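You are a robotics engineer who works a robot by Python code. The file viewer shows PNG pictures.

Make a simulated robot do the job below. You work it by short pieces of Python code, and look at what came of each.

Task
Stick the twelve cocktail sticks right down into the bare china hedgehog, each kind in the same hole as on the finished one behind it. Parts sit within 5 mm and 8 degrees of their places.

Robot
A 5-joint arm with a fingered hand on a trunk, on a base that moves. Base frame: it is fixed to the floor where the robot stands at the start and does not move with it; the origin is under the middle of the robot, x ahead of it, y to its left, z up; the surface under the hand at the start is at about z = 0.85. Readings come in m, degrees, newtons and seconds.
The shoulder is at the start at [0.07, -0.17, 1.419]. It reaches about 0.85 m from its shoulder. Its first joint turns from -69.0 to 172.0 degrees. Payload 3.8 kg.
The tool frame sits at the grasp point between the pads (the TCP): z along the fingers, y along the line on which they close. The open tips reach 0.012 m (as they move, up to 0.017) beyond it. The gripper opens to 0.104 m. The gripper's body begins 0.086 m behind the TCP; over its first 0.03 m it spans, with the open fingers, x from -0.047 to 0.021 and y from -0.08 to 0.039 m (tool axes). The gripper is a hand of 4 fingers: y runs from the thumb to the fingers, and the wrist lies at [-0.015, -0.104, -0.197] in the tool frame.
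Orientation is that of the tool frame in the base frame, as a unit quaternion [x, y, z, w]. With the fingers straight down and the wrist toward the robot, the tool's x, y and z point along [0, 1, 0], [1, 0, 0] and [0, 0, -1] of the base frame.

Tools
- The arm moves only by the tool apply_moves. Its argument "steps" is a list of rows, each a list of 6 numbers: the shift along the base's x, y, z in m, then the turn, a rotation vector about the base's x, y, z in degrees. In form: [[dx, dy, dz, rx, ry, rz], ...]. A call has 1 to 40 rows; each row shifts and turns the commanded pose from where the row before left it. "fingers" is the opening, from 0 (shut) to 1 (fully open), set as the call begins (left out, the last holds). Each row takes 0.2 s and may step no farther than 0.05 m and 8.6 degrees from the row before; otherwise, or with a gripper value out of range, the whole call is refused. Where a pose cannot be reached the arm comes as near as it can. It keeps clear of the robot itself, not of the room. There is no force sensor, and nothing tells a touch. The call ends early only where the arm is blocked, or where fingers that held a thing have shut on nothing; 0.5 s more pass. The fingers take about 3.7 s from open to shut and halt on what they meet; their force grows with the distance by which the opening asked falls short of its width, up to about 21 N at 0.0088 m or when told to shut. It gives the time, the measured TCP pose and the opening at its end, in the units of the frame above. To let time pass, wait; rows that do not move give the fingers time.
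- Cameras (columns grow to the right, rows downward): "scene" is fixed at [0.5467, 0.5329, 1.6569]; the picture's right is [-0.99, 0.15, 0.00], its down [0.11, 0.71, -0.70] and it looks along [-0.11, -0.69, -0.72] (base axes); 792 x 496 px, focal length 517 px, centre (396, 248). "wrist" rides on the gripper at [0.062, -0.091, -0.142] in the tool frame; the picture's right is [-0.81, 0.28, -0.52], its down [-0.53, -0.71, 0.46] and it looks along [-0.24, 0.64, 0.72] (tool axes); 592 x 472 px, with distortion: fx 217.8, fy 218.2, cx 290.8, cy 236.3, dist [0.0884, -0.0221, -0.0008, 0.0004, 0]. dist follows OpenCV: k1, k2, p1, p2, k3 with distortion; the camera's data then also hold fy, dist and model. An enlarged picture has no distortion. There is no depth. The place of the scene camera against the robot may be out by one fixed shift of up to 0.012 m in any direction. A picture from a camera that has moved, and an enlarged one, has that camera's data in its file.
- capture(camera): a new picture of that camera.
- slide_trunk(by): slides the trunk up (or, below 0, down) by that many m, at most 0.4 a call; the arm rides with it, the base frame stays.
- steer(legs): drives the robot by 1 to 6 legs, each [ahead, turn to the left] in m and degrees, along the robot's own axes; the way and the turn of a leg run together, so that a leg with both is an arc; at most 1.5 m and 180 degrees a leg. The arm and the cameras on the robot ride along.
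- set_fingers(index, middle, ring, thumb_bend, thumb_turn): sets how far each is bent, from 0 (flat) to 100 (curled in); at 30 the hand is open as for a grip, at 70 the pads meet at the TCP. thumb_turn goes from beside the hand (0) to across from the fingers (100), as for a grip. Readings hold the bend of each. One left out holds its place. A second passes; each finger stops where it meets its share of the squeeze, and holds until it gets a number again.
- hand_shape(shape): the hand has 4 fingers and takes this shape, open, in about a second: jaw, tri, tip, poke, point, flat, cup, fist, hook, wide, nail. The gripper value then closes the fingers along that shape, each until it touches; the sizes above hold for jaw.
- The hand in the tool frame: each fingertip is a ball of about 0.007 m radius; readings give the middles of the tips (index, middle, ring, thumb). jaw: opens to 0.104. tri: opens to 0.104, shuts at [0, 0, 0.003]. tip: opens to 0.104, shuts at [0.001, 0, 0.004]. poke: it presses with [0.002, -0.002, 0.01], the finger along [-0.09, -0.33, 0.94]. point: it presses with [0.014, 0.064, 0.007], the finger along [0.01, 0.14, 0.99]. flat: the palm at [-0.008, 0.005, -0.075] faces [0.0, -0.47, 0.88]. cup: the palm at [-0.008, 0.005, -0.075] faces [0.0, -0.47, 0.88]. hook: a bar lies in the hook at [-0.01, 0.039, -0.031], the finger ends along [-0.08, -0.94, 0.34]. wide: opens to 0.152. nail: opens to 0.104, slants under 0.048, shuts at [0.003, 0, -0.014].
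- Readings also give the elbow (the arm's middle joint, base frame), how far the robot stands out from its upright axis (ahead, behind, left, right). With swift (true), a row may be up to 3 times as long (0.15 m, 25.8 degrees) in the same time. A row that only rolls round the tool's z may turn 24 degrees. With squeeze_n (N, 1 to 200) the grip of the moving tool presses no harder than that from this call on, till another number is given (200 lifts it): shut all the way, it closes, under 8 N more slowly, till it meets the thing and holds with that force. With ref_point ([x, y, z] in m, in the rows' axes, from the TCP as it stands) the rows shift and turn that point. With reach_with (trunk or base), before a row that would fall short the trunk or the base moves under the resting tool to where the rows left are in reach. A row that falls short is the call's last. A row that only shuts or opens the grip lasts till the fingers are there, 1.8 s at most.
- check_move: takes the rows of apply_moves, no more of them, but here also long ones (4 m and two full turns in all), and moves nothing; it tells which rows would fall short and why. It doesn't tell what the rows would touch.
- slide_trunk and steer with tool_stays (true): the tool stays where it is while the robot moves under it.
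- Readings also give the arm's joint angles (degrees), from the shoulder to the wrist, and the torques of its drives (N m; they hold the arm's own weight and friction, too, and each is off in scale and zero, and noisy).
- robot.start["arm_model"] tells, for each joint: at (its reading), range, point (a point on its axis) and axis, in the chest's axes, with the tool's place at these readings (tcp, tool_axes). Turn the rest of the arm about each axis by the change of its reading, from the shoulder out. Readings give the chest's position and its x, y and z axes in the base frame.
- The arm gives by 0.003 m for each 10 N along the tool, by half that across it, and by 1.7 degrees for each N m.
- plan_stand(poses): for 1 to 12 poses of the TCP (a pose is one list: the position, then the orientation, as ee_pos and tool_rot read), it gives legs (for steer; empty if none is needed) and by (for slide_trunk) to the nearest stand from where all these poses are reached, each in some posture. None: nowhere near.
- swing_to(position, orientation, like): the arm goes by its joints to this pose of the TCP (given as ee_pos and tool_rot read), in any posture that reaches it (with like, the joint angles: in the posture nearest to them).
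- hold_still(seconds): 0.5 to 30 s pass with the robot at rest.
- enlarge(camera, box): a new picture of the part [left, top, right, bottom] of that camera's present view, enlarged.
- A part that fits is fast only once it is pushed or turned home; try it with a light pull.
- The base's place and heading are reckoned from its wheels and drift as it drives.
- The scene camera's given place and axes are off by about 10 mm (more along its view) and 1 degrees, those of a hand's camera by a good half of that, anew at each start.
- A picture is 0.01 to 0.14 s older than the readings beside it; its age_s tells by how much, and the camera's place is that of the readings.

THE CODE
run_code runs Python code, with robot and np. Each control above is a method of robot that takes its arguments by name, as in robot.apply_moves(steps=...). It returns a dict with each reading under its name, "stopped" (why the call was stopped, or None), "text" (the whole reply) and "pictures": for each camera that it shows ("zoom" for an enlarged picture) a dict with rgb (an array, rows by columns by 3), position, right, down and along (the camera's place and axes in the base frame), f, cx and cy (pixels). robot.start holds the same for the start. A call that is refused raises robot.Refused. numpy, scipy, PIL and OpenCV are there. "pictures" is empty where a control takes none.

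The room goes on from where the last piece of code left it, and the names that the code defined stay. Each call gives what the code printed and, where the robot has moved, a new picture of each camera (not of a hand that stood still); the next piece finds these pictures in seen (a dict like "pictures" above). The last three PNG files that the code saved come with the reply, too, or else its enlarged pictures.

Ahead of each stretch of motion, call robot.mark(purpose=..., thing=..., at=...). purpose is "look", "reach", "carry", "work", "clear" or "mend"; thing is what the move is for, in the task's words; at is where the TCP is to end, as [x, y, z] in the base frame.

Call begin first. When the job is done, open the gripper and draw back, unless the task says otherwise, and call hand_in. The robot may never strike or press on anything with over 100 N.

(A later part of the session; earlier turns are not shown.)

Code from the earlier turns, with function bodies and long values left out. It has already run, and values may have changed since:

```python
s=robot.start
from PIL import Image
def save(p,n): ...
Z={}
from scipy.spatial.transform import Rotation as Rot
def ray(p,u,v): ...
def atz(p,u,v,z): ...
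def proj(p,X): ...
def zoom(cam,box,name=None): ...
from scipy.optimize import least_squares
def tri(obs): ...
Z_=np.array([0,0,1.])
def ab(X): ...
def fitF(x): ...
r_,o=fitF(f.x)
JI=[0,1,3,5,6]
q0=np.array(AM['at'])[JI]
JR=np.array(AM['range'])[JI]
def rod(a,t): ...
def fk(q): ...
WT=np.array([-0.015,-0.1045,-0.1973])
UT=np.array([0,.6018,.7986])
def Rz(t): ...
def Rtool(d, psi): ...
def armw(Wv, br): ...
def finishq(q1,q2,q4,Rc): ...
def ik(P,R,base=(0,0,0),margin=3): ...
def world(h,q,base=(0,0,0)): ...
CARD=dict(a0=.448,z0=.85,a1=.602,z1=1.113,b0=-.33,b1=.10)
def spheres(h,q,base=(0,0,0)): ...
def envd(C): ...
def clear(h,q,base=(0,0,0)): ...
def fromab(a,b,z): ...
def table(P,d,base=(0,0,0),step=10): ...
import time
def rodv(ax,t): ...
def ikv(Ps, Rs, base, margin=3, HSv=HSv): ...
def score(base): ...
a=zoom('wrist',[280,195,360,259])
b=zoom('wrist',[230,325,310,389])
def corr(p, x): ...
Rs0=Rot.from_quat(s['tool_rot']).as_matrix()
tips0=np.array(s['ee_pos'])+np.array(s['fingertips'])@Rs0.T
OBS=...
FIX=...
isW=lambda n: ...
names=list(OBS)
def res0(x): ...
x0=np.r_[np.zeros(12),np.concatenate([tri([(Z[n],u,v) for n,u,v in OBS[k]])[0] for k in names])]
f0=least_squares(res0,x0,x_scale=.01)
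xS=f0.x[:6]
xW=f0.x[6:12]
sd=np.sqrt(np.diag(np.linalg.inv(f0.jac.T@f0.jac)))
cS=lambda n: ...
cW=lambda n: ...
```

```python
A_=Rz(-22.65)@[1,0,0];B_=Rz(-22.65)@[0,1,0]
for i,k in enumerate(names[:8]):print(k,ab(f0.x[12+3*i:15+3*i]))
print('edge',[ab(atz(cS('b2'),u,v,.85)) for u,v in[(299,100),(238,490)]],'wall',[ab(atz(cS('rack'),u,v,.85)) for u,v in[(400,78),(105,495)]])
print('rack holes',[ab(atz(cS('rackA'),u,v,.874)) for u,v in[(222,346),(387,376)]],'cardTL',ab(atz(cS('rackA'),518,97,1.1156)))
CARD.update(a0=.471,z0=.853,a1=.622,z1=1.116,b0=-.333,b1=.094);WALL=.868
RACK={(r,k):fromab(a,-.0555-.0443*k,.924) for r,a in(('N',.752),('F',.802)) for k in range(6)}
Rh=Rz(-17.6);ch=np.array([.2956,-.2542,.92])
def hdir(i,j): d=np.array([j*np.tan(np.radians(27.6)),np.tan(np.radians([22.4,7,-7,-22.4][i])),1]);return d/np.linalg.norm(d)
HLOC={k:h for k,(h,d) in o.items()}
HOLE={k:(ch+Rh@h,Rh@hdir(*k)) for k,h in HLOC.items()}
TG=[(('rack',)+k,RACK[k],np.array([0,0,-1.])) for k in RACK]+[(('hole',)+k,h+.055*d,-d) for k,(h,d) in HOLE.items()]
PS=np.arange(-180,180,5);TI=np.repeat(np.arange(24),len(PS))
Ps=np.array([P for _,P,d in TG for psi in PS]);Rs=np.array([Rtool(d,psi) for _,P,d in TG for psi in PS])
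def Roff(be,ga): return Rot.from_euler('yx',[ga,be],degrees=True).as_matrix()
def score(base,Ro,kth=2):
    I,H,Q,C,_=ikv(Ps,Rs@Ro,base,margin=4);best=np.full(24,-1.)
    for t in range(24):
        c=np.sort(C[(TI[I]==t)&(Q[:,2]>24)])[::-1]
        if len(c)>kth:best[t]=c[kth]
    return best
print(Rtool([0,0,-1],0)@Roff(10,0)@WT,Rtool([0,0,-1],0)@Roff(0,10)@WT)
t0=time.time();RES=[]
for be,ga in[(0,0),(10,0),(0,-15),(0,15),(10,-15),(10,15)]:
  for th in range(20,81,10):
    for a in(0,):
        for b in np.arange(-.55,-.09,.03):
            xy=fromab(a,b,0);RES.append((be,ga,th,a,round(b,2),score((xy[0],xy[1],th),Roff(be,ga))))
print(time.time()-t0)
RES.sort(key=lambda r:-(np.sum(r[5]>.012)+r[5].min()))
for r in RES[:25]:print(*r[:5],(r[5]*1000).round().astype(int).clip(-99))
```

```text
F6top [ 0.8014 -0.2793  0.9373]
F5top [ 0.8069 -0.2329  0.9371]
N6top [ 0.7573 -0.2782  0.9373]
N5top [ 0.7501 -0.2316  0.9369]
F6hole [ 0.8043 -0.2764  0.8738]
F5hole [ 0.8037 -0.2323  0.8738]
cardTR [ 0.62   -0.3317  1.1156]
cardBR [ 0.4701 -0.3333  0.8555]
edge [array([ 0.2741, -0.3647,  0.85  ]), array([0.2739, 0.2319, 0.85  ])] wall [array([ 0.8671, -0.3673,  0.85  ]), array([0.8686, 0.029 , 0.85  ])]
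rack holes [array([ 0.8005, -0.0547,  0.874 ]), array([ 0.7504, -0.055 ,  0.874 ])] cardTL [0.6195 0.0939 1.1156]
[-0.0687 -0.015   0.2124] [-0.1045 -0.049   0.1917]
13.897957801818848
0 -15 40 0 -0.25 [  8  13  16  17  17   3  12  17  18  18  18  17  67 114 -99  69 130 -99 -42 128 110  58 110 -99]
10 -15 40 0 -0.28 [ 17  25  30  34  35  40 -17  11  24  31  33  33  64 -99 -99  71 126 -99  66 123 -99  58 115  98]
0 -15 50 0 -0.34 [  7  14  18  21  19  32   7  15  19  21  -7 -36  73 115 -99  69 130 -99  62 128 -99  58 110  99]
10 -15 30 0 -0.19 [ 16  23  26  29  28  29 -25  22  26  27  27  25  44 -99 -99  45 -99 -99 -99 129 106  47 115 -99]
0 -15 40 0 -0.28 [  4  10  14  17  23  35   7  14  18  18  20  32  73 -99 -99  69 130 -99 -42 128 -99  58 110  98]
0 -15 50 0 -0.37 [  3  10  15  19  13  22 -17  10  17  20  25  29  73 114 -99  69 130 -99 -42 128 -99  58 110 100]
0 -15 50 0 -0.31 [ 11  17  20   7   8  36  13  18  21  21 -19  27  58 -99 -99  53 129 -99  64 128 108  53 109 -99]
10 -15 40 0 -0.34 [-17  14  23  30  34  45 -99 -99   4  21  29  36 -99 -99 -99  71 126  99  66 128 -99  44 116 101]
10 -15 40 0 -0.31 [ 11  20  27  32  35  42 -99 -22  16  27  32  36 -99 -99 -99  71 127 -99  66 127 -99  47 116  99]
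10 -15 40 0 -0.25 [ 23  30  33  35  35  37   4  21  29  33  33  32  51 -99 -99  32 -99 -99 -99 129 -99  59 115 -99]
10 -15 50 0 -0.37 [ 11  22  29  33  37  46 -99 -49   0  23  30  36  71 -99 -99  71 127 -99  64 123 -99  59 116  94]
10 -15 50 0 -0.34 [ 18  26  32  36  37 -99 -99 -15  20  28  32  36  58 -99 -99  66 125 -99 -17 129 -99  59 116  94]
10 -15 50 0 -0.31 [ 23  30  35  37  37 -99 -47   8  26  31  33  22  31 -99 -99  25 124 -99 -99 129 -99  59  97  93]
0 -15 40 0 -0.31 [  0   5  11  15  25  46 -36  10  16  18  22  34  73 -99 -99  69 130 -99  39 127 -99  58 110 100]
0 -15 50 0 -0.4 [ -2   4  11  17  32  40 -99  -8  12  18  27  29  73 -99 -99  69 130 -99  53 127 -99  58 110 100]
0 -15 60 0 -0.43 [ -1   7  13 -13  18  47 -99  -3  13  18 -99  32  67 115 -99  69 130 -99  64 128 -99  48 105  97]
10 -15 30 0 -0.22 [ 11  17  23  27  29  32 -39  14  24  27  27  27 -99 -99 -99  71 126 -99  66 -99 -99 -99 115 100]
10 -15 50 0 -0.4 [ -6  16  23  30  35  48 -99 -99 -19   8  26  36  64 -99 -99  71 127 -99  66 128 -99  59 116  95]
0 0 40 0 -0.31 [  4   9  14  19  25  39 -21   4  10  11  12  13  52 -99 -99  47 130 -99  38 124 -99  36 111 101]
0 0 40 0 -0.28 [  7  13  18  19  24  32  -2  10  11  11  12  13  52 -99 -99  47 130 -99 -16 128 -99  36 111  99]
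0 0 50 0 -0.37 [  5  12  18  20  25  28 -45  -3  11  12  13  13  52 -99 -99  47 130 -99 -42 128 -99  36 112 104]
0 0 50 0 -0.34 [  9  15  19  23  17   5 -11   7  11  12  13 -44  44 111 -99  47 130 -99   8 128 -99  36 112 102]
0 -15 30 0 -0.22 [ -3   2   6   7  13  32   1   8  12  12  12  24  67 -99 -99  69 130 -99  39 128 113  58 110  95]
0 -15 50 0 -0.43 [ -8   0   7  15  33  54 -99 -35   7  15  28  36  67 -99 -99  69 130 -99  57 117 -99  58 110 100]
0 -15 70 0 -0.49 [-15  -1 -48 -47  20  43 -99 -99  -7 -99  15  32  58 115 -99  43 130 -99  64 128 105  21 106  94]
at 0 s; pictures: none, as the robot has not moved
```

```python
for be,ga in[(0,0),(10,-15),(15,0),(20,-15)]:
  for th,a in[(67.35,0.0)]:
    print(be,ga,th,a)
    for b in np.arange(-.7,.11,.05):
        xy=fromab(a,b,0);print('  %5.2f'%b,(score((xy[0],xy[1],th),Roff(be,ga))*1000).round().astype(int).clip(-99))
RES=[]
for be,ga in[(0,0),(10,0),(10,-15),(20,0),(20,-15)]:
  for a in(0,.05,.1):
    R_=[]
    for th in range(20,91,10):
        for b in np.arange(-.55,-.04,.04):
            xy=fromab(a,b,0);R_.append((be,ga,th,a,round(b,2),score((xy[0],xy[1],th),Roff(be,ga))))
    r=max(R_,key=lambda r:r[5][:12].min());print(*r[:5],(r[5]*1000).round().astype(int).clip(-99));print('      each best',(np.max([r[5] for r in R_],0)*1000).round().astype(int))
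```

```text
-2  -7  27  24  23 -99 -99 -99 -99 105 -99 -99 -99 -99 -99 -99 -99 -99 -99 -99]
  -0.15 [ 27  22  11  -5  -8 -38  26  22 -99 -99 -99 -99 -99 106 -99 -99 -99 -99 -99 -99 -99 -99 -99 -99]
  -0.10 [ 22  11  -5  -8 -34 -99  22 -99 -99 -99 -99 -99 -99 108 -99 -99 -99 -99 -99 -99 -99 -99 -99 -99]
  -0.05 [  6  -7  -8 -42 -45 -99 -99 -99 -99 -99 -99 -99 -99 -99 -99 -99 -99 -99 -99 -99 -99 -99 -99 -99]
   0.00 [ -7  -8 -43 -99 -99 -99 -99 -99 -99 -99 -99 -99 -99 -99 -99 -99 -99 -99 -99 -99 -99 -99 -99 -99]
   0.05 [ -8 -99 -43 -99 -99 -99 -99 -99 -99 -99 -99 -99 -99 -99 -99 -99 -99 -99 -99 -99 -99 -99 -99 -99]
   0.10 [-99 -99 -99 -99 -99 -99 -99 -99 -99 -99 -99 -99 -99 -99 -99 -99 -99 -99 -99 -99 -99 -99 -99 -99]
15 0 67.35 0.0
  -0.70 [-99 -99 -99 -99 -99 -99 -99 -99 -99 -99 -99 -99 -99 -99 -99 -99 -99  97  36 128 107  30 119 104]
  -0.65 [-99 -99 -99 -99 -99 -99 -99 -99 -99 -99 -99 -99 -99 -99 -99  37 -99  98  36 128 108  30 119 104]
  -0.60 [-99 -99 -99 -99 -99 -99 -99 -99 -99 -99 -99 -99 -99 -99 -99  42 123 100  36 128 109  17 118 104]
  -0.55 [-99 -99 -99 -99 -99 -99 -99 -99 -99 -99 -99 -99  42 -99  84  42 -99 -99  36 128 111  27 118 102]
  -0.50 [-99 -99 -99 -99 -99 -99 -99 -99 -99 -99 -99 -99  31 -99 -99  32 -99 103  34 128 111  30 119 -99]
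  -0.45 [-99 -99 -99 -99 -99 -99 -99 -99 -99 -99 -99 -99  16 -99 -99  15 -99 104 -99 -99 108  30 119  85]
  -0.40 [-99 -99 -99 -99 -99 -99 -99 -99 -99 -99 -99 -99 -99 -99 -99 -99 -99 104 -99 122 -99  30 -99  90]
  -0.35 [-99 -99 -99 -99 -99 -99 -99 -99 -99 -99 -99 -99 -99 -99 -99 -99 -99 103 -99 -99 -99  15 -99 -99]
  -0.30 [-99 -99 -99 -99 -99 -99 -99 -99 -99 -99 -99 -99 -99 -99 -99 -99 -99 -99 -99 -99 -99 -99 -99 -99]
  -0.25 [-99 -99 -99 -99 -99 -99 -99 -99 -99 -99 -99 -99 -99 -99  87 -99 -99 -99 -99 -99 -99 -99 -99 -99]
  -0.20 [-99 -99 -99 -99 -99 -99 -99 -99 -99 -99 -99 -99 -99 -99  86 -99 -99 -99 -99 -99 -99 -99 -99 -99]
  -0.15 [-99 -99 -99 -99 -99 -99 -99 -99 -99 -99 -99 -99 -99 -99 -99 -99 -99 -99 -99 -99 -99 -99 -99 -99]
  -0.10 [-99 -99 -99 -99 -99 -99 -99 -99 -99 -99 -99 -99 -99 -99 -99 -99 -99 -99 -99 -99 -99 -99 -99 -99]
  -0.05 [-99 -99 -99 -99 -99 -99 -99 -99 -99 -99 -99 -99 -99 -99 -99 -99 -99 -99 -99 -99 -99 -99 -99 -99]
   0.00 [-99 -99 -99 -99 -99 -99 -99 -99 -99 -99 -99 -99 -99 -99 -99 -99 -99 -99 -99 -99 -99 -99 -99 -99]
   0.05 [-99 -99 -99 -99 -99 -99 -99 -99 -99 -99 -99 -99 -99 -99 -99 -99 -99 -99 -99 -99 -99 -99 -99 -99]
   0.10 [-99 -99 -99 -99 -99 -99 -99 -99 -99 -99 -99 -99 -99 -99 -99 -99 -99 -99 -99 -99 -99 -99 -99 -99]
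20 -15 67.35 0.0
  -0.70 [-99 -99 -99 -99 -99 -99 -99 -99 -99 -99 -99 -99 -99 -99 -99 -99 -99  96  70 123  94  64 120  89]
  -0.65 [-99 -99 -99 -99 -99 -99 -99 -99 -99 -99 -99 -99 -99 -99 -99  75 -99 -99  70 123  95  64 120  90]
  -0.60 [-99 -99 -99 -99 -99 -99 -99 -99 -99 -99 -99 -99 -99 -99 -99  75 122 -99  70 123  95  50 120  92]
  -0.55 [-99 -99 -99 -99 -99 -99 -99 -99 -99 -99 -99 -99  73 -99 -99  71 109 -99  70 123  95  29 120  88]
  -0.50 [-99 -99 -99 -99 -99 -99 -99 -99 -99 -99 -99 -99  57 -99 -99  63 -99  93  70 123  95  64 120  95]
  -0.45 [-99 -99 -99 -99 -99 -99 -99 -99 -99 -99 -99 -99 -99 -99 -99 -99 -99  93 -99 -99 -99  64 112  95]
  -0.40 [-99 -99 -99 -99 -99 -99 -99 -99 -99 -99 -99 -99 -99 -99 -99 -99 -99  93 -99 124 -99  41 -99  80]
  -0.35 [-99 -99 -99 -99 -99 -99 -99 -99 -99 -99 -99 -99 -99 -99 -99 -99 -99 -99 -99 -99 -99 -99 -99 -99]
  -0.30 [-99 -99 -99 -99 -99 -99 -99 -99 -99 -99 -99 -99 -99 -99 -99 -99 -99 -99 -99 -99 -99 -99 -99 -99]
  -0.25 [-99 -99 -99 -99 -99 -99 -99 -99 -99 -99 -99 -99 -99 -99  81 -99 -99 -99 -99 -99 -99 -99 -99 -99]
  -0.20 [-99 -99 -99 -99 -99 -99 -99 -99 -99 -99 -99 -99 -99 -99 -99 -99 -99 -99 -99 -99 -99 -99 -99 -99]
  -0.15 [-99 -99 -99 -99 -99 -99 -99 -99 -99 -99 -99 -99 -99 -99 -99 -99 -99 -99 -99 -99 -99 -99 -99 -99]
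  -0.10 [-99 -99 -99 -99 -99 -99 -99 -99 -99 -99 -99 -99 -99 -99 -99 -99 -99 -99 -99 -99 -99 -99 -99 -99]
  -0.05 [-99 -99 -99 -99 -99 -99 -99 -99 -99 -99 -99 -99 -99 -99 -99 -99 -99 -99 -99 -99 -99 -99 -99 -99]
   0.00 [-99 -99 -99 -99 -99 -99 -99 -99 -99 -99 -99 -99 -99 -99 -99 -99 -99 -99 -99 -99 -99 -99 -99 -99]
   0.05 [-99 -99 -99 -99 -99 -99 -99 -99 -99 -99 -99 -99 -99 -99 -99 -99 -99 -99 -99 -99 -99 -99 -99 -99]
   0.10 [-99 -99 -99 -99 -99 -99 -99 -99 -99 -99 -99 -99 -99 -99 -99 -99 -99 -99 -99 -99 -99 -99 -99 -99]
0 0 30 0 -0.15 [  8  10  12  11   9  13   9   9  10  10   9   9  -5 -99 -99 -99 -99 -99 -99 -99 -99  36 111 -99]
      each best [ 20  21  21  22  27  41  12  12  12  12  13  14  53 116 103  48 130 116  43 128 116  36 112 104]
0 0 30 0.05 -0.15 [ 32  37  37  37  37  35  13  14  14  14  14  14  10 -99 -99 -99 -99 -99 -99 -99 -99 -99 -99 -99]
      each best [ 37  37  37  37  37  41  14  14  14  14  14  14  52 116  99  48 130 114  43 128 116  36 111 104]
0 0 20 0.1 -0.07 [ 37  37  37  37  37  41  14  14  14  14  14  14 -99 -99 -99 -99 -99 -99 -99 -99 -99 -99 -99 -99]
      each best [ 37  37  37  37  37  41  14  14  14  14  14  14  52 112  96  47 130 107  42 128 114  36 111  97]
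10 0 30 0 -0.19 [ 14  19  23  24  25  23 -42 -15  -4  -2  -3 -42 -99 -99 -99  13 -99 -99 -99 111 100 -99 114 -99]
      each best [ 32  32  32  33  33  35  -1   2   3  -2   0   3  49 117 100  44 126 116  38 130 115  32 117 104]
10 0 20 0.05 -0.07 [ 35  36  36  36  23  13   8  10  12  10   8   6 -99 -99 -99 -99 -99 -99 -99 123 -99 -99 -99 -99]
      each best [ 36  36  36  36  36  36  12  12  12  12  14  16  49 107  95  44 127 113  38 130 112  32 117 104]
10 0 30 0.1 -0.27 [ 28  36  36  36  36  23   8  10  10  10  10  10 -99 -99 -99  28 -99 -99  38 -99 -99 -24 -99 -99]
      each best [   36    36    36    36    36    36    16    13    17    16    16    15    49   106 -1000    44   127   107    38   130   115    32   117   104]
10 -15 30 0 -0.15 [ 22  26  29  28  26  24  21  26  27  27  25  21 -99 -99 -99 -99 -99 -99 -99 129 -99 -99 -99 -99]
      each best [ 37  37  37  37  37  49  33  33  33  33  33  36  76 107  90  71 127 106  66 129 110  59 117 101]
10 -15 30 0.05 -0.19 [ 43  51  53  53  53  49  36  36  36  36  36  36 -99 -99 -99  45 -99 -99 -99 -99 -99 -99 -99 -99]
      each best [ 53  53  53  53  53  59  36  36  36  36  36  36  76 114  87  71 127 103  66 129 111  59 116  96]
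10 -15 20 0.1 -0.15 [ 46  53  53  53  53  52  36  36  36  36  36  36 -99 -99 -99  71 -99 -99 -99 -99 -99 -99 -99 -99]
      each best [   53    53    53    53    53    59    36    36    36    36    36    36    76   113 -1000    71   127   100    66   129   101    59   116    99]
20 0 20 0 -0.55 [-99 -99 -99 -99 -99 -99 -99 -99 -99 -99 -99 -99 -99 -99 -99 -99 -99 -99 -99 -99 -99 -99  90 -99]
      each best [ -1  -7  -3  -4  -1  -1 -40 -39 -41 -38 -38 -35  40  97 101  41 119 117  34 125 117  28 121 105]
20 0 20 0.05 -0.55 [-99 -99 -99 -99 -99 -99 -99 -99 -99 -99 -99 -99 -99 -99 -99 -99 -99 -99  18 -99 -99 -99 -99 -99]
      each best [ 20  39  40  39  11  14   0  -6  -6 -10  -1  -4  42 101  91  41 122 109  34 125 117  28 121 102]
20 0 20 0.1 -0.55 [-99 -99 -99 -99 -99 -99 -99 -99 -99 -99 -99 -99 -99 -99 -99 -99 -99 -99  10 -99 -99 -99 -99 -99]
      each best [   40    40    38    35    25    14     6     4     6     6     6     6    47   108 -1000    41   101   102    34   125   106    28   121   102]
20 -15 20 0 -0.55 [-99 -99 -99 -99 -99 -99 -99 -99 -99 -99 -99 -99 -99 -99 -99 -99 -99 -99 -99 -99 -99 -99 -99 -99]
      each best [ 35  34  35  35  32  35 -46 -50 -44 -40 -36 -39  69 112  89  75 123 102  70 125 116  64 120 107]
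20 -15 20 0.05 -0.55 [-99 -99 -99 -99 -99 -99 -99 -99 -99 -99 -99 -99 -99 -99 -99 -99 -99 -99 -99 -99 -99 -99 -99 -99]
      each best [ 57  58  58  58  59  59  40  40  40  40  40  40  73 100  98  75 115  96  70 125  98  64 120 102]
20 -15 20 0.1 -0.55 [-99 -99 -99 -99 -99 -99 -99 -99 -99 -99 -99 -99 -99 -99 -99 -99 -99 -99 -99 -99 -99  23 -99 -99]
      each best [   62    62    62    62    62    65    40    40    40    40    40    40    77    99 -1000    75   122    94    70   125    95    64   120    91]
at 0 s; pictures: none, as the robot has not moved
```

```python
def rows_from(poses,P0,R0_):
    rows=[]
    for P,R in poses:
        rows.append([*(P-P0),*np.degrees(Rot.from_matrix(R@R0_.T).as_rotvec())]);P0,R0_=P,R
    return [[float(round(x,5)) for x in r] for r in rows]
b0=(.0014,-.0014,0);P0,R0_,_=world(1.4192,q0,b0)
qq=[q0+(np.array([-45,105,75,20,100.])-q0)*t for t in np.linspace(0,1,6)[1:]]
r=robot.check_move(steps=rows_from([world(1.4192,q,b0)[:2] for q in qq],P0,R0_));print(r['text'],{k:v for k,v in r.items() if k!='text'})
for st in([[0,0,.02,0,0,0]]*8,[[0,0,0,0,0,5]]*8,[[0,0,-.02,0,0,0]]*8):
    print(robot.check_move(steps=st)['text'])
for k,psi in[(('F',0),0),(('F',3),20),(('N',5),0)]:
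    r=robot.plan_stand(poses=[[*RACK[k],*Rot.from_matrix(Rtool([0,0,-1],psi)@Roff(10,0)).as_quat()]]);print(r['text'])
```

```text
every row is in reach
fingertips at the last pose, as now bent (base frame): [[0.541, -0.553, 1.111], [0.545, -0.569, 1.111], [0.546, -0.586, 1.115], [0.427, -0.573, 1.098]] {'stopped': None, 'every row is in reach': '', 'fingertips at the last pose, as now bent (base frame)': [[0.541, -0.553, 1.111], [0.545, -0.569, 1.111], [0.546, -0.586, 1.115], [0.427, -0.573, 1.098]], 'pictures': {}}
would fall short: row 1, 2, 3, 4, 5, 6, 7, 8 (row 1: the arm can't take that pose from this posture; short by 0.019 m and 0.0 degrees; no clear posture reaches the last pose from here; with reach_with the robot looks for a place from which the rows are in reach)
fingertips at the last pose, as now bent (base frame): [[0.466, -0.637, 1.22], [0.467, -0.654, 1.219], [0.467, -0.671, 1.223], [0.349, -0.643, 1.221]]
would fall short: row 1, 2, 3, 4, 5, 6, 8 (row 1: the arm can't take that pose from this posture; short by 0.001 m and 4.0 degrees; no clear posture reaches the last pose from here; with reach_with the robot looks for a place from which the rows are in reach)
fingertips at the last pose, as now bent (base frame): [[0.449, -0.601, 1.06], [0.461, -0.613, 1.059], [0.472, -0.626, 1.063], [0.363, -0.681, 1.061]]
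would fall short: row 1, 2, 3, 4, 5, 6, 7, 8 (row 1: the arm can't take that pose from this posture; short by 0.018 m and 0.0 degrees; no clear posture reaches the last pose from here; with reach_with the robot looks for a place from which the rows are in reach)
fingertips at the last pose, as now bent (base frame): [[0.466, -0.637, 0.9], [0.467, -0.654, 0.899], [0.467, -0.671, 0.903], [0.349, -0.643, 0.901]]
legs: [[0.0, 45.0], [0.2121, 0.0], [0.0, -45.0]]
by: -0.2
legs: [[0.0, -90.0], [0.15, 0.0], [0.0, 105.0]]
by: -0.2
legs: [[0.15, 0.0]]
by: -0.1
at 0 s; pictures: scene, wrist
```

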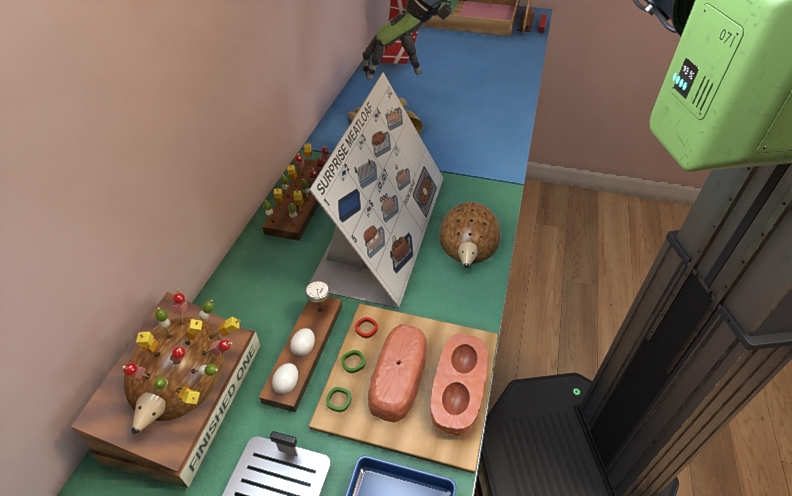

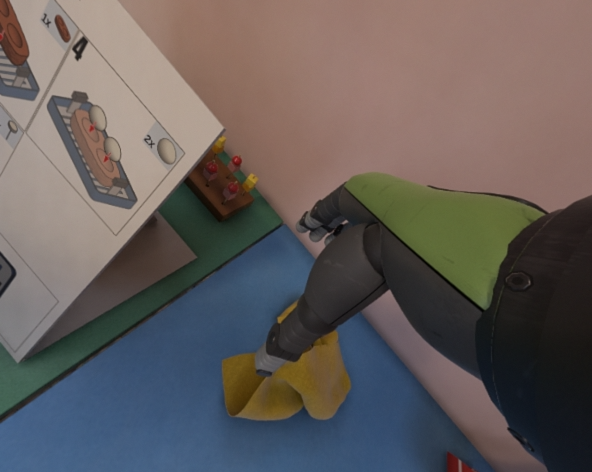

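```python
def chk(st): return robot.check_move(steps=st)['text'].split('\n')[0]
base_rows=rows_from([world(1.4192,q,b0)[:2] for q in qq],P0,R0_)
for ax_,vals in[(2,[.001,.002,.004,.008,.015,-.002,-.004,-.008]),(4,[.3,.6,1,2,3,-.3,-.6,-1,-2,-3])]:
    for v in vals:
        st=[list(base_rows[0])];st[0][ax_]+=v;print(ax_,v,chk(st)[:150])
for a in(.85,.95,1.0,1.05,1.15,1.3):
    r=robot.plan_stand(poses=[[*fromab(a,-.2,.95),*Rot.from_matrix(Rtool([0,0,-1],-20)).as_quat()]]);print(a,r['text'])
```

```text
2 0.001 every row is in reach
2 0.002 every row is in reach
2 0.004 every row is in reach
2 0.008 would fall short: row 1 (row 1: the arm can't take that pose from this posture; short by 0.019 m and 1.0 degrees; no clear posture reaches the last po
2 0.015 would fall short: row 1 (row 1: the arm can't take that pose from this posture; short by 0.028 m and 2.0 degrees; no clear posture reaches the last po
2 -0.002 every row is in reach
2 -0.004 every row is in reach
2 -0.008 would fall short: row 1 (row 1: the arm can't take that pose from this posture; short by 0.012 m and 1.0 degrees; no clear posture reaches the last po
4 0.3 every row is in reach
4 0.6 every row is in reach
4 1 every row is in reach
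4 2 every row is in reach
4 3 every row is in reach
4 -0.3 every row is in reach
4 -0.6 every row is in reach
4 -1 every row is in reach
4 -2 every row is in reach
4 -3 every row is in reach
0.85 legs: [[0.0, 18.4], [0.2372, 0.0], [0.0, -33.4]]
by: -0.2
0.95 legs: [[0.3, 0.0], [0.0, -15.0]]
by: -0.2
1.0 legs: None
by: None
1.05 legs: None
by: None
1.15 legs: None
by: None
1.3 legs: None
by: None
at 0 s; pictures: scene, wrist
```

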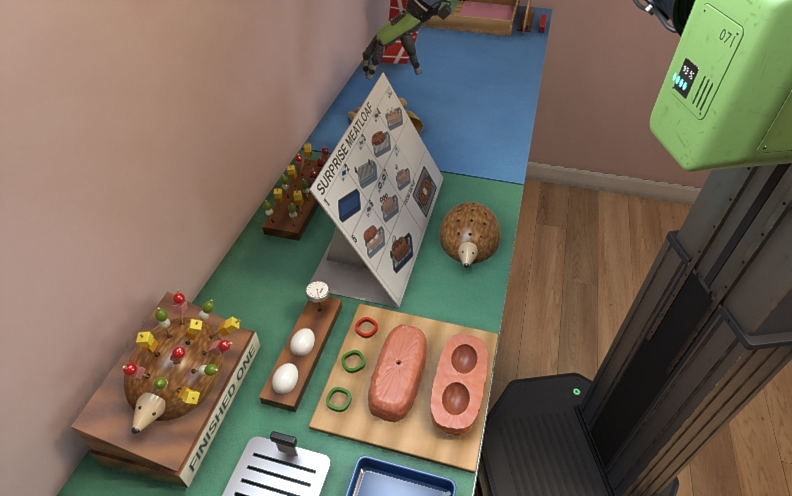

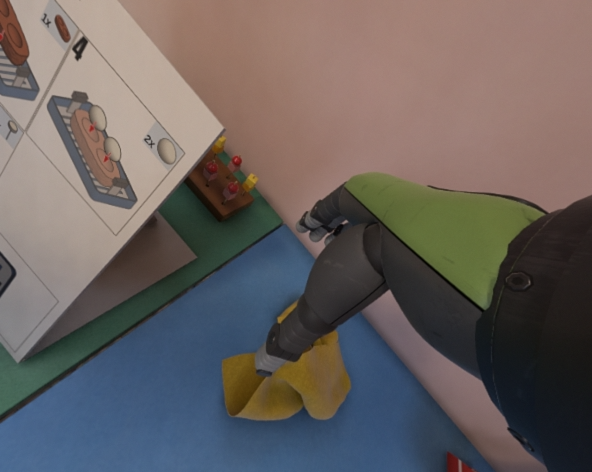

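```python
def cond(P,R,D,H,Q,base):
    # degrees of twist about the stick per mm of shift (worst direction, and along the stick)
    Rb=Rz(base[2]);ob=np.array([base[0],base[1],0]);W=(P+R@WT-ob)@Rb-[.07,-.1692,0]-H[:,None]*Z_;u=(R@UT)@Rb;d=D@Rb;w=(R@WT)@Rb
    def g(W,u): return np.einsum('nk,nk->n',np.where((Q[:,1]>90)[:,None],armw(W,1)[3],armw(W,0)[3]),u)
    e=1e-5;g0=g(W,u);G=np.stack([(g(W+e*np.eye(3)[k],u)-g0)/e for k in range(3)],1);gp=(g(W+e*np.cross(d,w),u+e*np.cross(d,u))-g0)/e
    return np.nan_to_num(np.degrees(np.linalg.norm(G,axis=1)/abs(gp))/1000,nan=9),np.nan_to_num(np.degrees(np.einsum('nk,nk->n',G,d)/gp)/1000,nan=9)
def qual(base,Ro,sel):
    m=np.isin(TI,sel);P=Ps[m];R=Rs[m]@Ro;I,H,Q,C,_=ikv(P,R,base,margin=2)
    if len(I)==0:return np.zeros((0,12))
    cw,ca=cond(P[I],R[I],Rs[m][I][:,:,2],H,Q,base);jm=np.minimum(Q-JR[:,0],JR[:,1]-Q);jm[:,2]=np.minimum(jm[:,2],Q[:,2]-18);jm=jm.min(1)
    ql=np.minimum(np.minimum(jm/10,C/.03),np.where(TI[m][I]<12,1.5,.8)/cw)
    return np.c_[TI[m][I],np.tile(PS,24)[m][I],H,Q,C*1000,cw,ca,ql]
def bestq(T,sel): return np.array([T[T[:,0]==t][:,-1].max() if np.any(T[:,0]==t) else 0 for t in sel]).clip(0)
def stand(a,b,th,sft=0): xy=fromab(a,b,0)+sft*(Rz(th)@[1,0,0]);return (xy[0],xy[1],th)
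t0=time.time();OUT=[]
for be,ga in[(5,-15),(10,-15),(5,-25),(10,-25)]:
  for th in(20,30,40,50):
    rb=[(b,bestq(qual(stand(0,b,th),Roff(be,ga),range(12)),range(12))) for b in np.arange(-.36,-.04,.02)]
    b,v=max(rb,key=lambda x:x[1].min()+.3*x[1].mean())
    M=np.array([bestq(qual(stand(0,b,th,sf),Roff(be,ga),range(12,24)),range(12,24)) for sf in np.arange(0,-.46,-.05)])
    print(be,ga,th,round(b,2),(v*10).astype(int),'|',(M.max(0)*10).astype(int),M.argmax(0))
print(time.time()-t0)
```

```text
5 -15 20 -0.08 [1 2 2 2 1 1 5 5 5 4 4 3] | [17 28 21 13 36 30 13 37 36 14 22 31] [5 4 7 6 4 7 4 8 7 6 9 9]
5 -15 30 -0.14 [5 6 6 6 5 6 7 8 8 7 6 5] | [16 28 13 11 33 27 14 36 35 14 23 31] [4 5 8 3 6 8 5 8 7 7 9 5]
5 -15 40 -0.22 [7 8 9 9 8 6 7 8 9 9 8 7] | [16 29 21 12 33 28 14 37 33 15 33 32] [4 6 7 4 4 4 5 7 7 7 9 4]
5 -15 50 -0.3 [ 7  8  9  9  8 11  6  8  9  9  6 10] | [13 30 25 15 36 29 15 38 33 16 35 32] [2 5 6 4 3 4 5 7 6 7 9 7]
10 -15 20 -0.08 [4 5 6 5 5 3 5 6 6 6 5 4] | [14 20  0 12 32 30 12 35 37 13 15 31] [5 6 0 6 6 6 4 8 6 6 6 8]
10 -15 30 -0.16 [7 9 9 8 7 6 6 8 8 8 7 6] | [16 27  0 12 31 25 11 35 33 13 16 32] [4 5 0 5 6 9 4 8 5 6 6 6]
10 -15 40 -0.24 [9 9 8 7 6 5 5 7 8 7 7 6] | [ 8 16  0 11 33 18 13 34 31 13 22 32] [1 0 0 5 4 3 5 9 6 6 9 8]
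10 -15 50 -0.12 [3 3 9 6 6 3 6 4 7 6 6 4] | [13 26 20 13 36 31 14 22 36 11 22 31] [7 9 5 7 9 9 9 9 9 9 5 7]
5 -25 20 -0.22 [ 0  0  0  0  0 10  0  0  0  1  1  5] | [13 18 15  8  3 16 14 28 21 13 32 30] [0 6 7 0 0 7 4 3 6 2 6 3]
5 -25 30 -0.14 [1 3 3 2 2 4 3 3 3 3 2 2] | [17 27  7 17 31 28 14 39 33 16 34 31] [2 6 6 6 8 6 5 5 8 7 9 5]
5 -25 40 -0.24 [3 4 5 5 6 8 4 5 6 6 5 5] | [12 28  0 17 30 13 14 37 30 16 37 31] [2 4 0 5 8 5 5 6 7 6 8 8]
5 -25 50 -0.26 [5 6 7 6 6 9 6 6 6 5 5 7] | [14 32 26 16 37 28 15 42 33 18 37 28] [3 6 6 6 5 7 6 6 8 7 8 5]
10 -25 20 -0.08 [0 1 2 2 1 1 3 4 4 4 3 2] | [12 25 18 16 31 29 12 35 36 14 25 31] [2 2 5 7 7 5 5 8 7 6 9 5]
10 -25 30 -0.14 [4 5 6 6 5 6 6 7 7 6 5 4] | [21 25 13 16 34 28 13 37 32 14 27 32] [5 4 2 6 4 5 5 7 8 6 9 5]
10 -25 40 -0.24 [6 7 8 8 8 8 6 8 8 8 8 9] | [20 25  0 12 34  5 13 35 29 15 36 32] [3 3 0 3 3 4 5 6 5 6 9 8]
10 -25 50 -0.24 [8 9 7 8 7 8 8 9 9 6 6 7] | [17 29 26 14 38 31 14 38 33 15 33 31] [4 4 8 6 5 6 7 7 7 8 9 8]
4.921409368515015
at 0 s; pictures: none, as the robot has not moved
```

```python
for th,b in[(45,-.26),(25,-.14),(30,-.1)]:
  for be,ga in[(5,-15),(8,-8)]:
    T=qual(stand(0,b,th),Roff(be,ga),[1,5,7,9,11]);print(th,b,be,ga)
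    for r in T[np.lexsort((T[:,1],T[:,0]))]:
        if r[-1]>.45:print('   ',TG[int(r[0])][0][1:],int(r[1]),r[2].round(3),r[3:8].round(0),r[8].round(0),r[9:].round(2))
```

```text
0 [ 0.9  -0.52  0.86]
    ('N', 1) 80 1.25 [-54. 107.  60.  38.  69.] 27.0 [ 0.84 -0.45  0.9 ]
    ('N', 1) 85 1.238 [-53. 107.  58.  44.  65.] 26.0 [ 0.8  -0.4   0.88]
    ('N', 1) 90 1.225 [-53. 108.  55.  49.  62.] 26.0 [ 0.76 -0.35  0.86]
    ('N', 1) 95 1.21 [-53. 109.  52.  55.  59.] 25.0 [ 0.73 -0.3   0.82]
    ('N', 1) 100 1.192 [-53. 110.  49.  61.  56.] 19.0 [ 0.71 -0.26  0.63]
    ('N', 5) 105 1.241 [-60.  95.  34.  77.  35.] 20.0 [ 0.71 -0.26  0.58]
    ('F', 1) 50 1.246 [-60. 112.  57.  24.  99.] 29.0 [ 0.77 -0.44  0.6 ]
    ('F', 1) 55 1.234 [-58. 111.  55.  28.  94.] 28.0 [ 0.78 -0.41  0.78]
    ('F', 1) 60 1.222 [-57. 111.  53.  33.  89.] 27.0 [ 0.77 -0.37  0.89]
    ('F', 1) 65 1.207 [-55. 111.  51.  39.  85.] 24.0 [ 0.74 -0.32  0.81]
    ('F', 1) 70 1.19 [-54. 111.  48.  45.  81.] 19.0 [ 0.7  -0.27  0.63]
    ('F', 3) 40 1.299 [-61. 102.  59.  17.  98.] 24.0 [ 1.13 -0.73  0.47]
    ('F', 3) 45 1.293 [-60. 101.  57.  21.  92.] 26.0 [ 1.1  -0.68  0.64]
    ('F', 3) 50 1.285 [-58. 101.  55.  25.  87.] 29.0 [ 1.04 -0.61  0.78]
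    ('F', 3) 55 1.276 [-57. 100.  53.  30.  83.] 30.0 [ 0.96 -0.53  0.9 ]
    ('F', 3) 60 1.266 [-56. 100.  51.  35.  78.] 29.0 [ 0.88 -0.46  0.98]
    ('F', 3) 65 1.254 [-55. 100.  48.  41.  74.] 29.0 [ 0.81 -0.39  0.96]
    ('F', 3) 70 1.24 [-55. 101.  46.  47.  71.] 26.0 [ 0.76 -0.33  0.86]
    ('F', 3) 75 1.224 [-55. 101.  43.  53.  67.] 21.0 [ 0.71 -0.28  0.69]
    ('F', 3) 80 1.203 [-54. 102.  39.  59.  64.] 15.0 [ 0.67 -0.22  0.49]
45 -0.26 8 -8
    ('N', 1) 60 1.268 [-60. 111.  60.  31.  93.] 16.0 [ 0.92 -0.55  0.52]
    ('N', 1) 65 1.259 [-59. 111.  58.  35.  89.] 21.0 [ 0.91 -0.51  0.7 ]
    ('N', 1) 70 1.249 [-58. 111.  56.  40.  85.] 27.0 [ 0.89 -0.47  0.77]
    ('N', 1) 75 1.237 [-58. 111.  54.  45.  81.] 33.0 [ 0.87 -0.43  0.81]
    ('N', 1) 80 1.225 [-58. 112.  52.  50.  77.] 32.0 [ 0.86 -0.39  0.84]
    ('N', 1) 85 1.212 [-57. 112.  50.  55.  73.] 31.0 [ 0.85 -0.35  0.87]
    ('N', 1) 90 1.196 [-57. 113.  47.  60.  70.] 26.0 [ 0.84 -0.31  0.86]
    ('N', 1) 95 1.179 [-57. 114.  43.  66.  66.] 20.0 [ 0.84 -0.26  0.66]
    ('F', 1) 55 1.198 [-61. 115.  44.  44. 101.] 24.0 [ 0.76 -0.29  0.52]
    ('F', 1) 60 1.179 [-60. 115.  41.  50.  97.] 19.0 [ 0.75 -0.24  0.63]
    ('F', 3) 50 1.255 [-61. 104.  46.  40.  95.] 22.0 [ 0.9  -0.43  0.46]
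    ('F', 3) 55 1.243 [-61. 105.  44.  45.  91.] 24.0 [ 0.86 -0.38  0.55]
    ('F', 3) 60 1.229 [-60. 105.  41.  50.  87.] 26.0 [ 0.83 -0.33  0.62]
    ('F', 3) 65 1.212 [-59. 105.  38.  55.  83.] 23.0 [ 0.8  -0.27  0.67]
    ('F', 3) 70 1.192 [-59. 106.  35.  62.  80.] 17.0 [ 0.78 -0.22  0.56]
    ('F', 5) 50 1.271 [-61.  96.  40.  46.  87.] 22.0 [ 0.91 -0.41  0.5 ]
    ('F', 5) 55 1.258 [-61.  96.  37.  51.  83.] 24.0 [ 0.85 -0.35  0.47]
    ('F', 5) 60 1.242 [-60.  97.  34.  57.  79.] 24.0 [ 0.82 -0.29  0.57]
    ('F', 5) 65 1.223 [-60.  98.  31.  63.  75.] 17.0 [ 0.79 -0.24  0.58]
25 -0.14 5 -15
    ('N', 5) 65 1.257 [-54. 104.  56.  45.  61.] 16.0 [ 0.81 -0.42  0.52]
    ('N', 5) 70 1.244 [-54. 104.  54.  50.  58.] 18.0 [ 0.77 -0.37  0.59]
    ('N', 5) 75 1.23 [-54. 105.  51.  56.  55.] 18.0 [ 0.74 -0.33  0.62]
    ('N', 5) 80 1.214 [-54. 106.  48.  62.  52.] 15.0 [ 0.72 -0.29  0.51]
    ('F', 1) 35 1.211 [-61. 130.  64.  18. 113.] 21.0 [ 0.42 -0.25  0.49]
    ('F', 1) 40 1.192 [-58. 129.  63.  22. 107.] 21.0 [ 0.46 -0.25  0.7 ]
    ('F', 1) 45 1.172 [-56. 128.  62.  27. 103.] 17.0 [ 0.5  -0.24  0.58]
    ('F', 3) 35 1.234 [-59. 119.  63.  20. 101.] 20.0 [ 0.64 -0.38  0.68]
    ('F', 3) 40 1.221 [-57. 118.  61.  25.  96.] 21.0 [ 0.67 -0.37  0.69]
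    ('F', 3) 45 1.207 [-56. 117.  59.  30.  92.] 19.0 [ 0.69 -0.35  0.63]
    ('F', 3) 50 1.192 [-54. 117.  57.  35.  87.] 16.0 [ 0.68 -0.31  0.53]
    ('F', 5) 30 1.255 [-60. 110.  57.  23.  97.] 16.0 [ 0.83 -0.48  0.52]
    ('F', 5) 35 1.245 [-58. 109.  56.  28.  92.] 16.0 [ 0.83 -0.45  0.52]
    ('F', 5) 40 1.233 [-57. 109.  54.  33.  87.] 16.0 [ 0.8  -0.4   0.53]
25 -0.14 8 -8
    ('N', 1) 60 1.18 [-54. 127.  64.  39.  92.] 16.0 [ 0.71 -0.32  0.52]
    ('N', 1) 65 1.164 [-53. 127.  62.  45.  88.] 21.0 [ 0.72 -0.29  0.69]
    ('N', 1) 70 1.145 [-52. 128.  59.  50.  85.] 17.0 [ 0.72 -0.25  0.57]
    ('N', 5) 60 1.244 [-58. 108.  51.  50.  73.] 17.0 [ 0.89 -0.43  0.56]
    ('N', 5) 65 1.232 [-58. 109.  49.  55.  69.] 21.0 [ 0.88 -0.39  0.7 ]
    ('N', 5) 70 1.218 [-58. 110.  46.  60.  66.] 18.0 [ 0.87 -0.35  0.61]
    ('N', 5) 75 1.203 [-59. 111.  43.  65.  62.] 16.0 [ 0.87 -0.31  0.53]
    ('F', 1) 35 1.18 [-61. 131.  54.  34. 118.] 15.0 [ 0.51 -0.23  0.46]
    ('F', 1) 40 1.157 [-59. 131.  52.  39. 113.] 17.0 [ 0.54 -0.21  0.57]
    ('F', 1) 45 1.131 [-57. 131.  50.  45. 109.] 14.0 [ 0.56 -0.18  0.47]
    ('F', 3) 35 1.208 [-61. 121.  53.  35. 108.] 15.0 [ 0.68 -0.32  0.49]
    ('F', 3) 40 1.191 [-59. 121.  51.  40. 103.] 17.0 [ 0.69 -0.29  0.57]
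    ('F', 3) 45 1.173 [-58. 121.  49.  46.  99.] 19.0 [ 0.69 -0.25  0.64]
    ('F', 5) 35 1.211 [-61. 113.  45.  43.  99.] 15.0 [ 0.79 -0.32  0.49]
    ('F', 5) 40 1.194 [-60. 113.  43.  49.  95.] 16.0 [ 0.77 -0.27  0.53]
30 -0.1 5 -15
    ('N', 1) 65 1.257 [-53. 109.  67.  31.  71.] 14.0 [ 0.93 -0.55  0.47]
    ('N', 1) 70 1.247 [-53. 110.  65.  36.  68.] 18.0 [ 0.88 -0.49  0.6 ]
    ('N', 1) 75 1.236 [-53. 110.  63.  41.  64.] 20.0 [ 0.83 -0.44  0.68]
    ('N', 1) 80 1.224 [-52. 111.  60.  47.  61.] 21.0 [ 0.8  -0.39  0.69]
    ('N', 1) 85 1.211 [-52. 112.  58.  52.  57.] 19.0 [ 0.77 -0.34  0.64]
    ('N', 1) 90 1.195 [-52. 113.  55.  58.  54.] 18.0 [ 0.75 -0.3   0.59]
    ('N', 1) 95 1.177 [-52. 114.  52.  64.  51.] 16.0 [ 0.74 -0.26  0.54]
    ('F', 1) 35 1.254 [-61. 117.  63.  16. 104.] 21.0 [ 0.66 -0.42  0.5 ]
    ('F', 1) 40 1.242 [-59. 116.  62.  21.  99.] 24.0 [ 0.71 -0.43  0.72]
    ('F', 1) 45 1.23 [-57. 115.  61.  25.  94.] 25.0 [ 0.73 -0.41  0.83]
    ('F', 1) 50 1.218 [-56. 115.  59.  30.  89.] 22.0 [ 0.74 -0.38  0.75]
    ('F', 1) 55 1.204 [-54. 115.  57.  35.  85.] 20.0 [ 0.72 -0.34  0.68]
    ('F', 1) 60 1.188 [-53. 115.  54.  41.  81.] 18.0 [ 0.7  -0.29  0.61]
    ('F', 1) 65 1.17 [-52. 115.  51.  47.  77.] 15.0 [ 0.67 -0.24  0.48]
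    ('F', 3) 30 1.279 [-61. 107.  60.  18.  99.] 19.0 [ 0.92 -0.58  0.51]
    ('F', 3) 35 1.27 [-59. 106.  58.  22.  93.] 20.0 [ 0.93 -0.56  0.68]
    ('F', 3) 40 1.261 [-58. 106.  56.  27.  88.] 21.0 [ 0.9  -0.51  0.7 ]
    ('F', 3) 45 1.25 [-56. 106.  54.  32.  84.] 20.0 [ 0.86 -0.46  0.68]
    ('F', 3) 50 1.239 [-55. 106.  52.  37.  80.] 18.0 [ 0.81 -0.4   0.6 ]
    ('F', 3) 55 1.225 [-55. 106.  49.  43.  76.] 16.0 [ 0.76 -0.34  0.53]
    ('F', 3) 60 1.209 [-54. 106.  46.  49.  72.] 14.0 [ 0.72 -0.28  0.46]
30 -0.1 8 -8
    ('N', 1) 60 1.249 [-57. 114.  62.  37.  83.] 16.0 [ 0.91 -0.51  0.52]
    ('N', 1) 65 1.239 [-57. 114.  60.  42.  79.] 21.0 [ 0.9  -0.47  0.7 ]
    ('N', 1) 70 1.228 [-57. 115.  58.  47.  76.] 27.0 [ 0.9  -0.44  0.9 ]
    ('N', 1) 75 1.216 [-57. 115.  56.  51.  72.] 28.0 [ 0.89 -0.4   0.94]
    ('N', 1) 80 1.203 [-56. 116.  53.  56.  68.] 27.0 [ 0.89 -0.37  0.9 ]
    ('N', 1) 85 1.189 [-56. 117.  50.  62.  65.] 26.0 [ 0.91 -0.33  0.86]
    ('N', 1) 90 1.173 [-57. 118.  47.  67.  61.] 20.0 [ 0.92 -0.3   0.67]
    ('N', 1) 95 1.155 [-57. 119.  44.  73.  58.] 14.0 [ 0.95 -0.25  0.45]
    ('N', 5) 60 1.263 [-60.  99.  42.  56.  68.] 17.0 [ 0.85 -0.38  0.56]
    ('N', 5) 65 1.249 [-60. 100.  39.  62.  64.] 15.0 [ 0.84 -0.34  0.49]
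    ('F', 1) 40 1.217 [-61. 119.  53.  36. 105.] 17.0 [ 0.72 -0.35  0.51]
    ('F', 1) 45 1.202 [-60. 119.  51.  40. 101.] 19.0 [ 0.73 -0.32  0.64]
    ('F', 1) 50 1.185 [-58. 119.  48.  46.  96.] 22.0 [ 0.72 -0.28  0.73]
    ('F', 1) 55 1.165 [-57. 119.  46.  51.  93.] 17.0 [ 0.72 -0.23  0.57]
    ('F', 3) 40 1.23 [-61. 110.  47.  42.  96.] 17.0 [ 0.83 -0.37  0.54]
    ('F', 3) 45 1.216 [-60. 110.  44.  47.  92.] 19.0 [ 0.81 -0.32  0.63]
    ('F', 3) 50 1.199 [-59. 110.  41.  52.  88.] 18.0 [ 0.78 -0.27  0.61]
    ('F', 5) 35 1.225 [-61. 103.  37.  49.  94.] 14.0 [ 0.84 -0.3   0.46]
at 0 s; pictures: none, as the robot has not moved
```

```python
LOG=[]
def st(r,tag=''):
    global cur
    cur=r;LOG.append((tag,{k:v for k,v in r.items() if k not in('pictures',)}))
    print(tag,'t',r.get('clock'),'stopped',r['stopped'],'ee',r.get('ee_pos'),'open',r.get('opening'),'q',[r['joint angles'][i] for i in JI],'base',r.get('robot x, y, heading'),'chest',r.get('chest position'))
    return r
robot.mark(purpose='reach',thing='cherry and ham cocktail stick',at=[float(x) for x in RACK['N',5]])
r=st(robot.hand_shape(shape='tip'),'tip');print(r['text'])
zoom('scene',[340,0,470,90],'hand')
```

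```text
tip t 0.9 stopped None ee [0.4091, -0.643, 1.0633] open 0.1029 q [-53.0, 100.6, 62.5, 27.5, 100.6] base [0.0027, -0.0023, -0.1] chest [0.0014, -0.0014, 1.4192]
clock: 0.9
ee_pos: [0.4091, -0.643, 1.0633]
tool_rot: [0.707, 0.707, 0.001, -0.001]
opening: 0.1029
shape: tip
bend: [31.0, 90.0, 92.0, 30.0, 97.0]
fingertips: [[0.0013, 0.0574, 0.0031], [-0.009, -0.0041, -0.042], [-0.0248, -0.0063, -0.0494], [0.0002, -0.0599, 0.0021]]
joint angles: [-53.0, 100.6, 0.0, 62.5, 0.0, 27.5, 100.6]
joint torques: [9.72, 9.98, -0.65, -4.1, -0.05, -0.04, 0.1]
elbow: [0.1394, -0.5014, 1.4326]
trunk travel left (down, up): [-0.872, 0.068]
robot x, y, heading: [0.0027, -0.0023, -0.1]
stands out: [0.475, 0.272, 0.309, 0.707]
chest position: [0.0014, -0.0014, 1.4192]
chest axes: [[1.0, 0.0, 0.0], [0.0, 1.0, 0.0003], [0.0, -0.0003, 1.0]]
at 1 s; pictures: scene, wrist, hand.png
```

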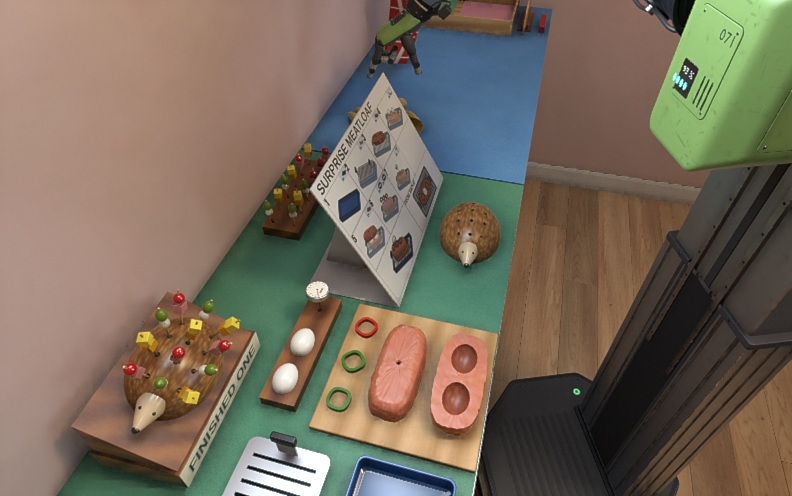

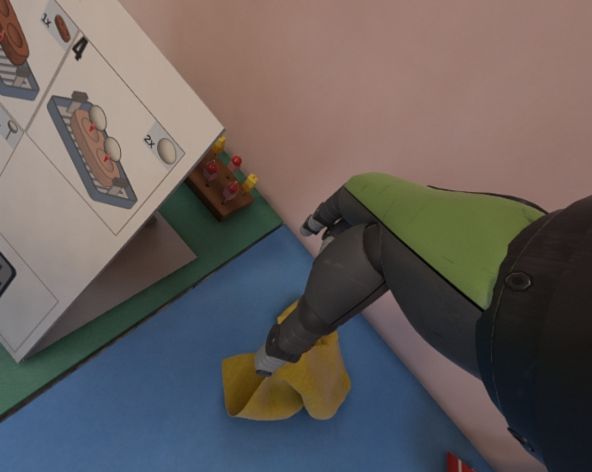

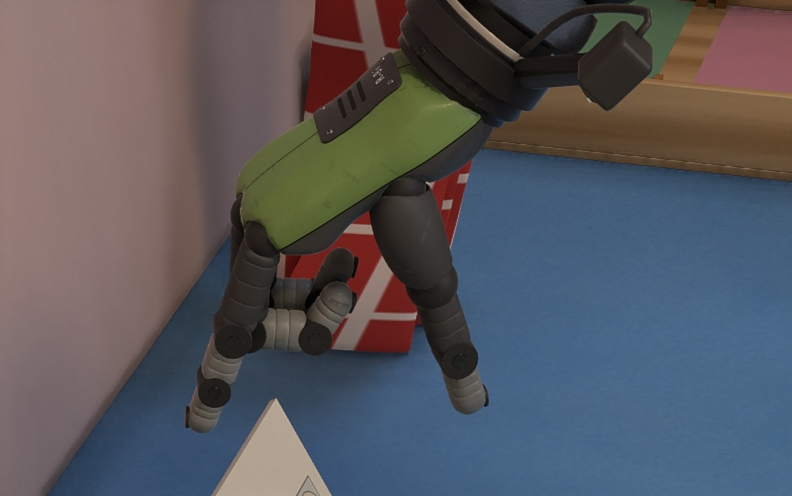

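```python
HANDS=np.array([[-.015,-.1045,-.197,.05],[-.015,-.088,-.175,.047],[-.015,-.071,-.153,.047],[-.015,-.05,-.125,.038],[-.012,-.012,-.1,.036],[.066,-.1,-.152,.026],[.045,-.105,-.175,.022],
 [.01,.025,-.08,.015],[-.031,.025,-.08,.017],[-.011,.035,-.028,.011],[-.028,.03,-.033,.011],[-.01,.007,-.026,.01],[-.026,.005,-.033,.01],
 [.001,.021,.003,.009],[.003,.028,-.015,.01],[.007,.04,-.035,.011],[0,-.021,.003,.009],[0,-.028,-.02,.011],[0,-.035,-.06,.016]])
HMAX=1.482
def solve5(pt,dt,P,D,h,base,qs):
    def f(q):
        p,R,_=world(h,q,base);return np.r_[(p+R@pt-P)*1000,(R@dt-D)*150]
    r=least_squares(f,qs,method='lm');return r.x,np.linalg.norm(r.fun)
def vclear(h,q,base,top=HMAX):
    C,r=spheres(h,q,base);d=np.array([envd(C+dz*Z_)-r for dz in np.arange(0,top-h+.001,.01)]);return round(d.min()*1000),int(d.min(0).argmin())
def octa(base):
    V=np.array([[.254,.115],[.254,-.115],[.1,-.255],[-.11,-.255],[-.272,-.11],[-.272,.11]]);return ab(np.c_[V,np.zeros(6)]@Rz(base[2]).T+[base[0],base[1],0])[:,0].max()
print(octa(b0))
for th,a in[(67,-.0),(60,-.01),(50,-.01)]:
  for b in np.arange(-.55,-.29,.05):
    L=[]
    for be,ga in[(0,0),(0,-10),(0,-15),(5,-15),(5,-8)]:
        bs=stand(a,b,th);T=qual(bs,Roff(be,ga),[5])
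        for r in T:
            if r[-1]>.6: v=vclear(r[2],r[3:8],bs);L.append((min(r[-1],v[0]/30),be,ga,r,v))
    if L:
        m,be,ga,r,v=max(L,key=lambda x:x[0]);print(th,a,round(b,2),round(octa(bs),3),be,ga,int(r[1]),r[2].round(3),r[3:8].round(0),r[8].round(0),r[9:].round(2),v,'| R holes',bestq(qual(bs,Roff(be,ga),[12,16,20,21]),[12,16,20,21]).round(1))
```

```text
0.28052788500806014
67 -0.0 -0.55 0.256 0 -10 90 1.211 [-53.  93.  27.  69.  68.] 44.0 [ 0.56 -0.15  0.95] (44, 18) | R holes [1.7 3.3 1.7 1. ]
67 -0.0 -0.5 0.256 0 -15 85 1.307 [-49.  81.  36.  53.  58.] 51.0 [ 0.6  -0.28  1.65] (51, 14) | R holes [1.3 2.9 0.7 1.5]
67 -0.0 -0.45 0.256 0 -15 80 1.342 [-50.  76.  35.  51.  56.] 44.0 [ 0.6  -0.31  1.47] (44, 14) | R holes [1.  2.4 2.  1. ]
67 -0.0 -0.4 0.256 5 -15 80 1.358 [-54.  74.  35.  50.  54.] 35.0 [ 0.71 -0.37  1.16] (35, 14) | R holes [0.5 1.7 1.6 0.6]
67 -0.0 -0.35 0.256 5 -15 75 1.375 [-53.  69.  31.  51.  53.] 25.0 [ 0.69 -0.36  0.85] (26, 15) | R holes [0.  1.2 0.7 0.3]
60 -0.01 -0.55 0.256 0 -15 90 1.198 [-50.  99.  38.  59.  67.] 57.0 [ 0.57 -0.18  1.61] (57, 14) | R holes [1.8 3.7 1.3 0.8]
60 -0.01 -0.5 0.256 0 -15 90 1.242 [-53.  94.  39.  58.  61.] 53.0 [ 0.58 -0.23  1.32] (53, 14) | R holes [1.7 3.2 1.8 1. ]
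60 -0.01 -0.45 0.256 0 -15 70 1.332 [-50.  83.  48.  36.  66.] 43.0 [ 0.77 -0.44  1.44] (32, 23) | R holes [1.4 2.9 0.5 1.3]
60 -0.01 -0.4 0.256 0 -15 80 1.322 [-50.  80.  38.  53.  55.] 41.0 [ 0.6  -0.3   1.36] (41, 14) | R holes [1.  2.4 0.9 1.3]
60 -0.01 -0.35 0.256 5 -15 80 1.338 [-55.  78.  37.  53.  53.] 31.0 [ 0.7  -0.36  1.04] (32, 14) | R holes [0.4 1.8 1.  1.1]
60 -0.01 -0.3 0.256 5 -15 75 1.351 [-54.  74.  32.  54.  52.] 23.0 [ 0.68 -0.35  0.76] (23, 15) | R holes [0.  1.5 0.6 0.9]
50 -0.01 -0.55 0.263 0 -15 85 1.127 [-47. 114.  47.  54.  78.] 61.0 [ 0.55 -0.14  1.89] (61, 15) | R holes [0.  1.6 0.  1.5]
50 -0.01 -0.5 0.263 0 -15 90 1.169 [-48. 107.  47.  57.  67.] 59.0 [ 0.58 -0.18  1.78] (59, 14) | R holes [0.  0.9 0.  1. ]
50 -0.01 -0.45 0.263 0 -15 95 1.192 [-50. 102.  43.  64.  58.] 50.0 [ 0.57 -0.19  1.62] (50, 18) | R holes [0.5 2.8 0.4 0.9]
50 -0.01 -0.4 0.263 0 -15 95 1.225 [-52.  97.  41.  66.  53.] 47.0 [ 0.58 -0.22  1.43] (47, 13) | R holes [1.4 1.7 2.3 1. ]
50 -0.01 -0.35 0.263 0 -15 95 1.242 [-55.  93.  36.  70.  48.] 35.0 [ 0.57 -0.22  1.1 ] (35, 13) | R holes [1.2 1.8 2.  1.2]
50 -0.01 -0.3 0.263 0 -15 75 1.322 [-51.  82.  43.  51.  54.] 35.0 [ 0.61 -0.33  1.15] (35, 14) | R holes [0.7 1.4 1.  1.3]
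at 1 s; pictures: none, as the robot has not moved
```

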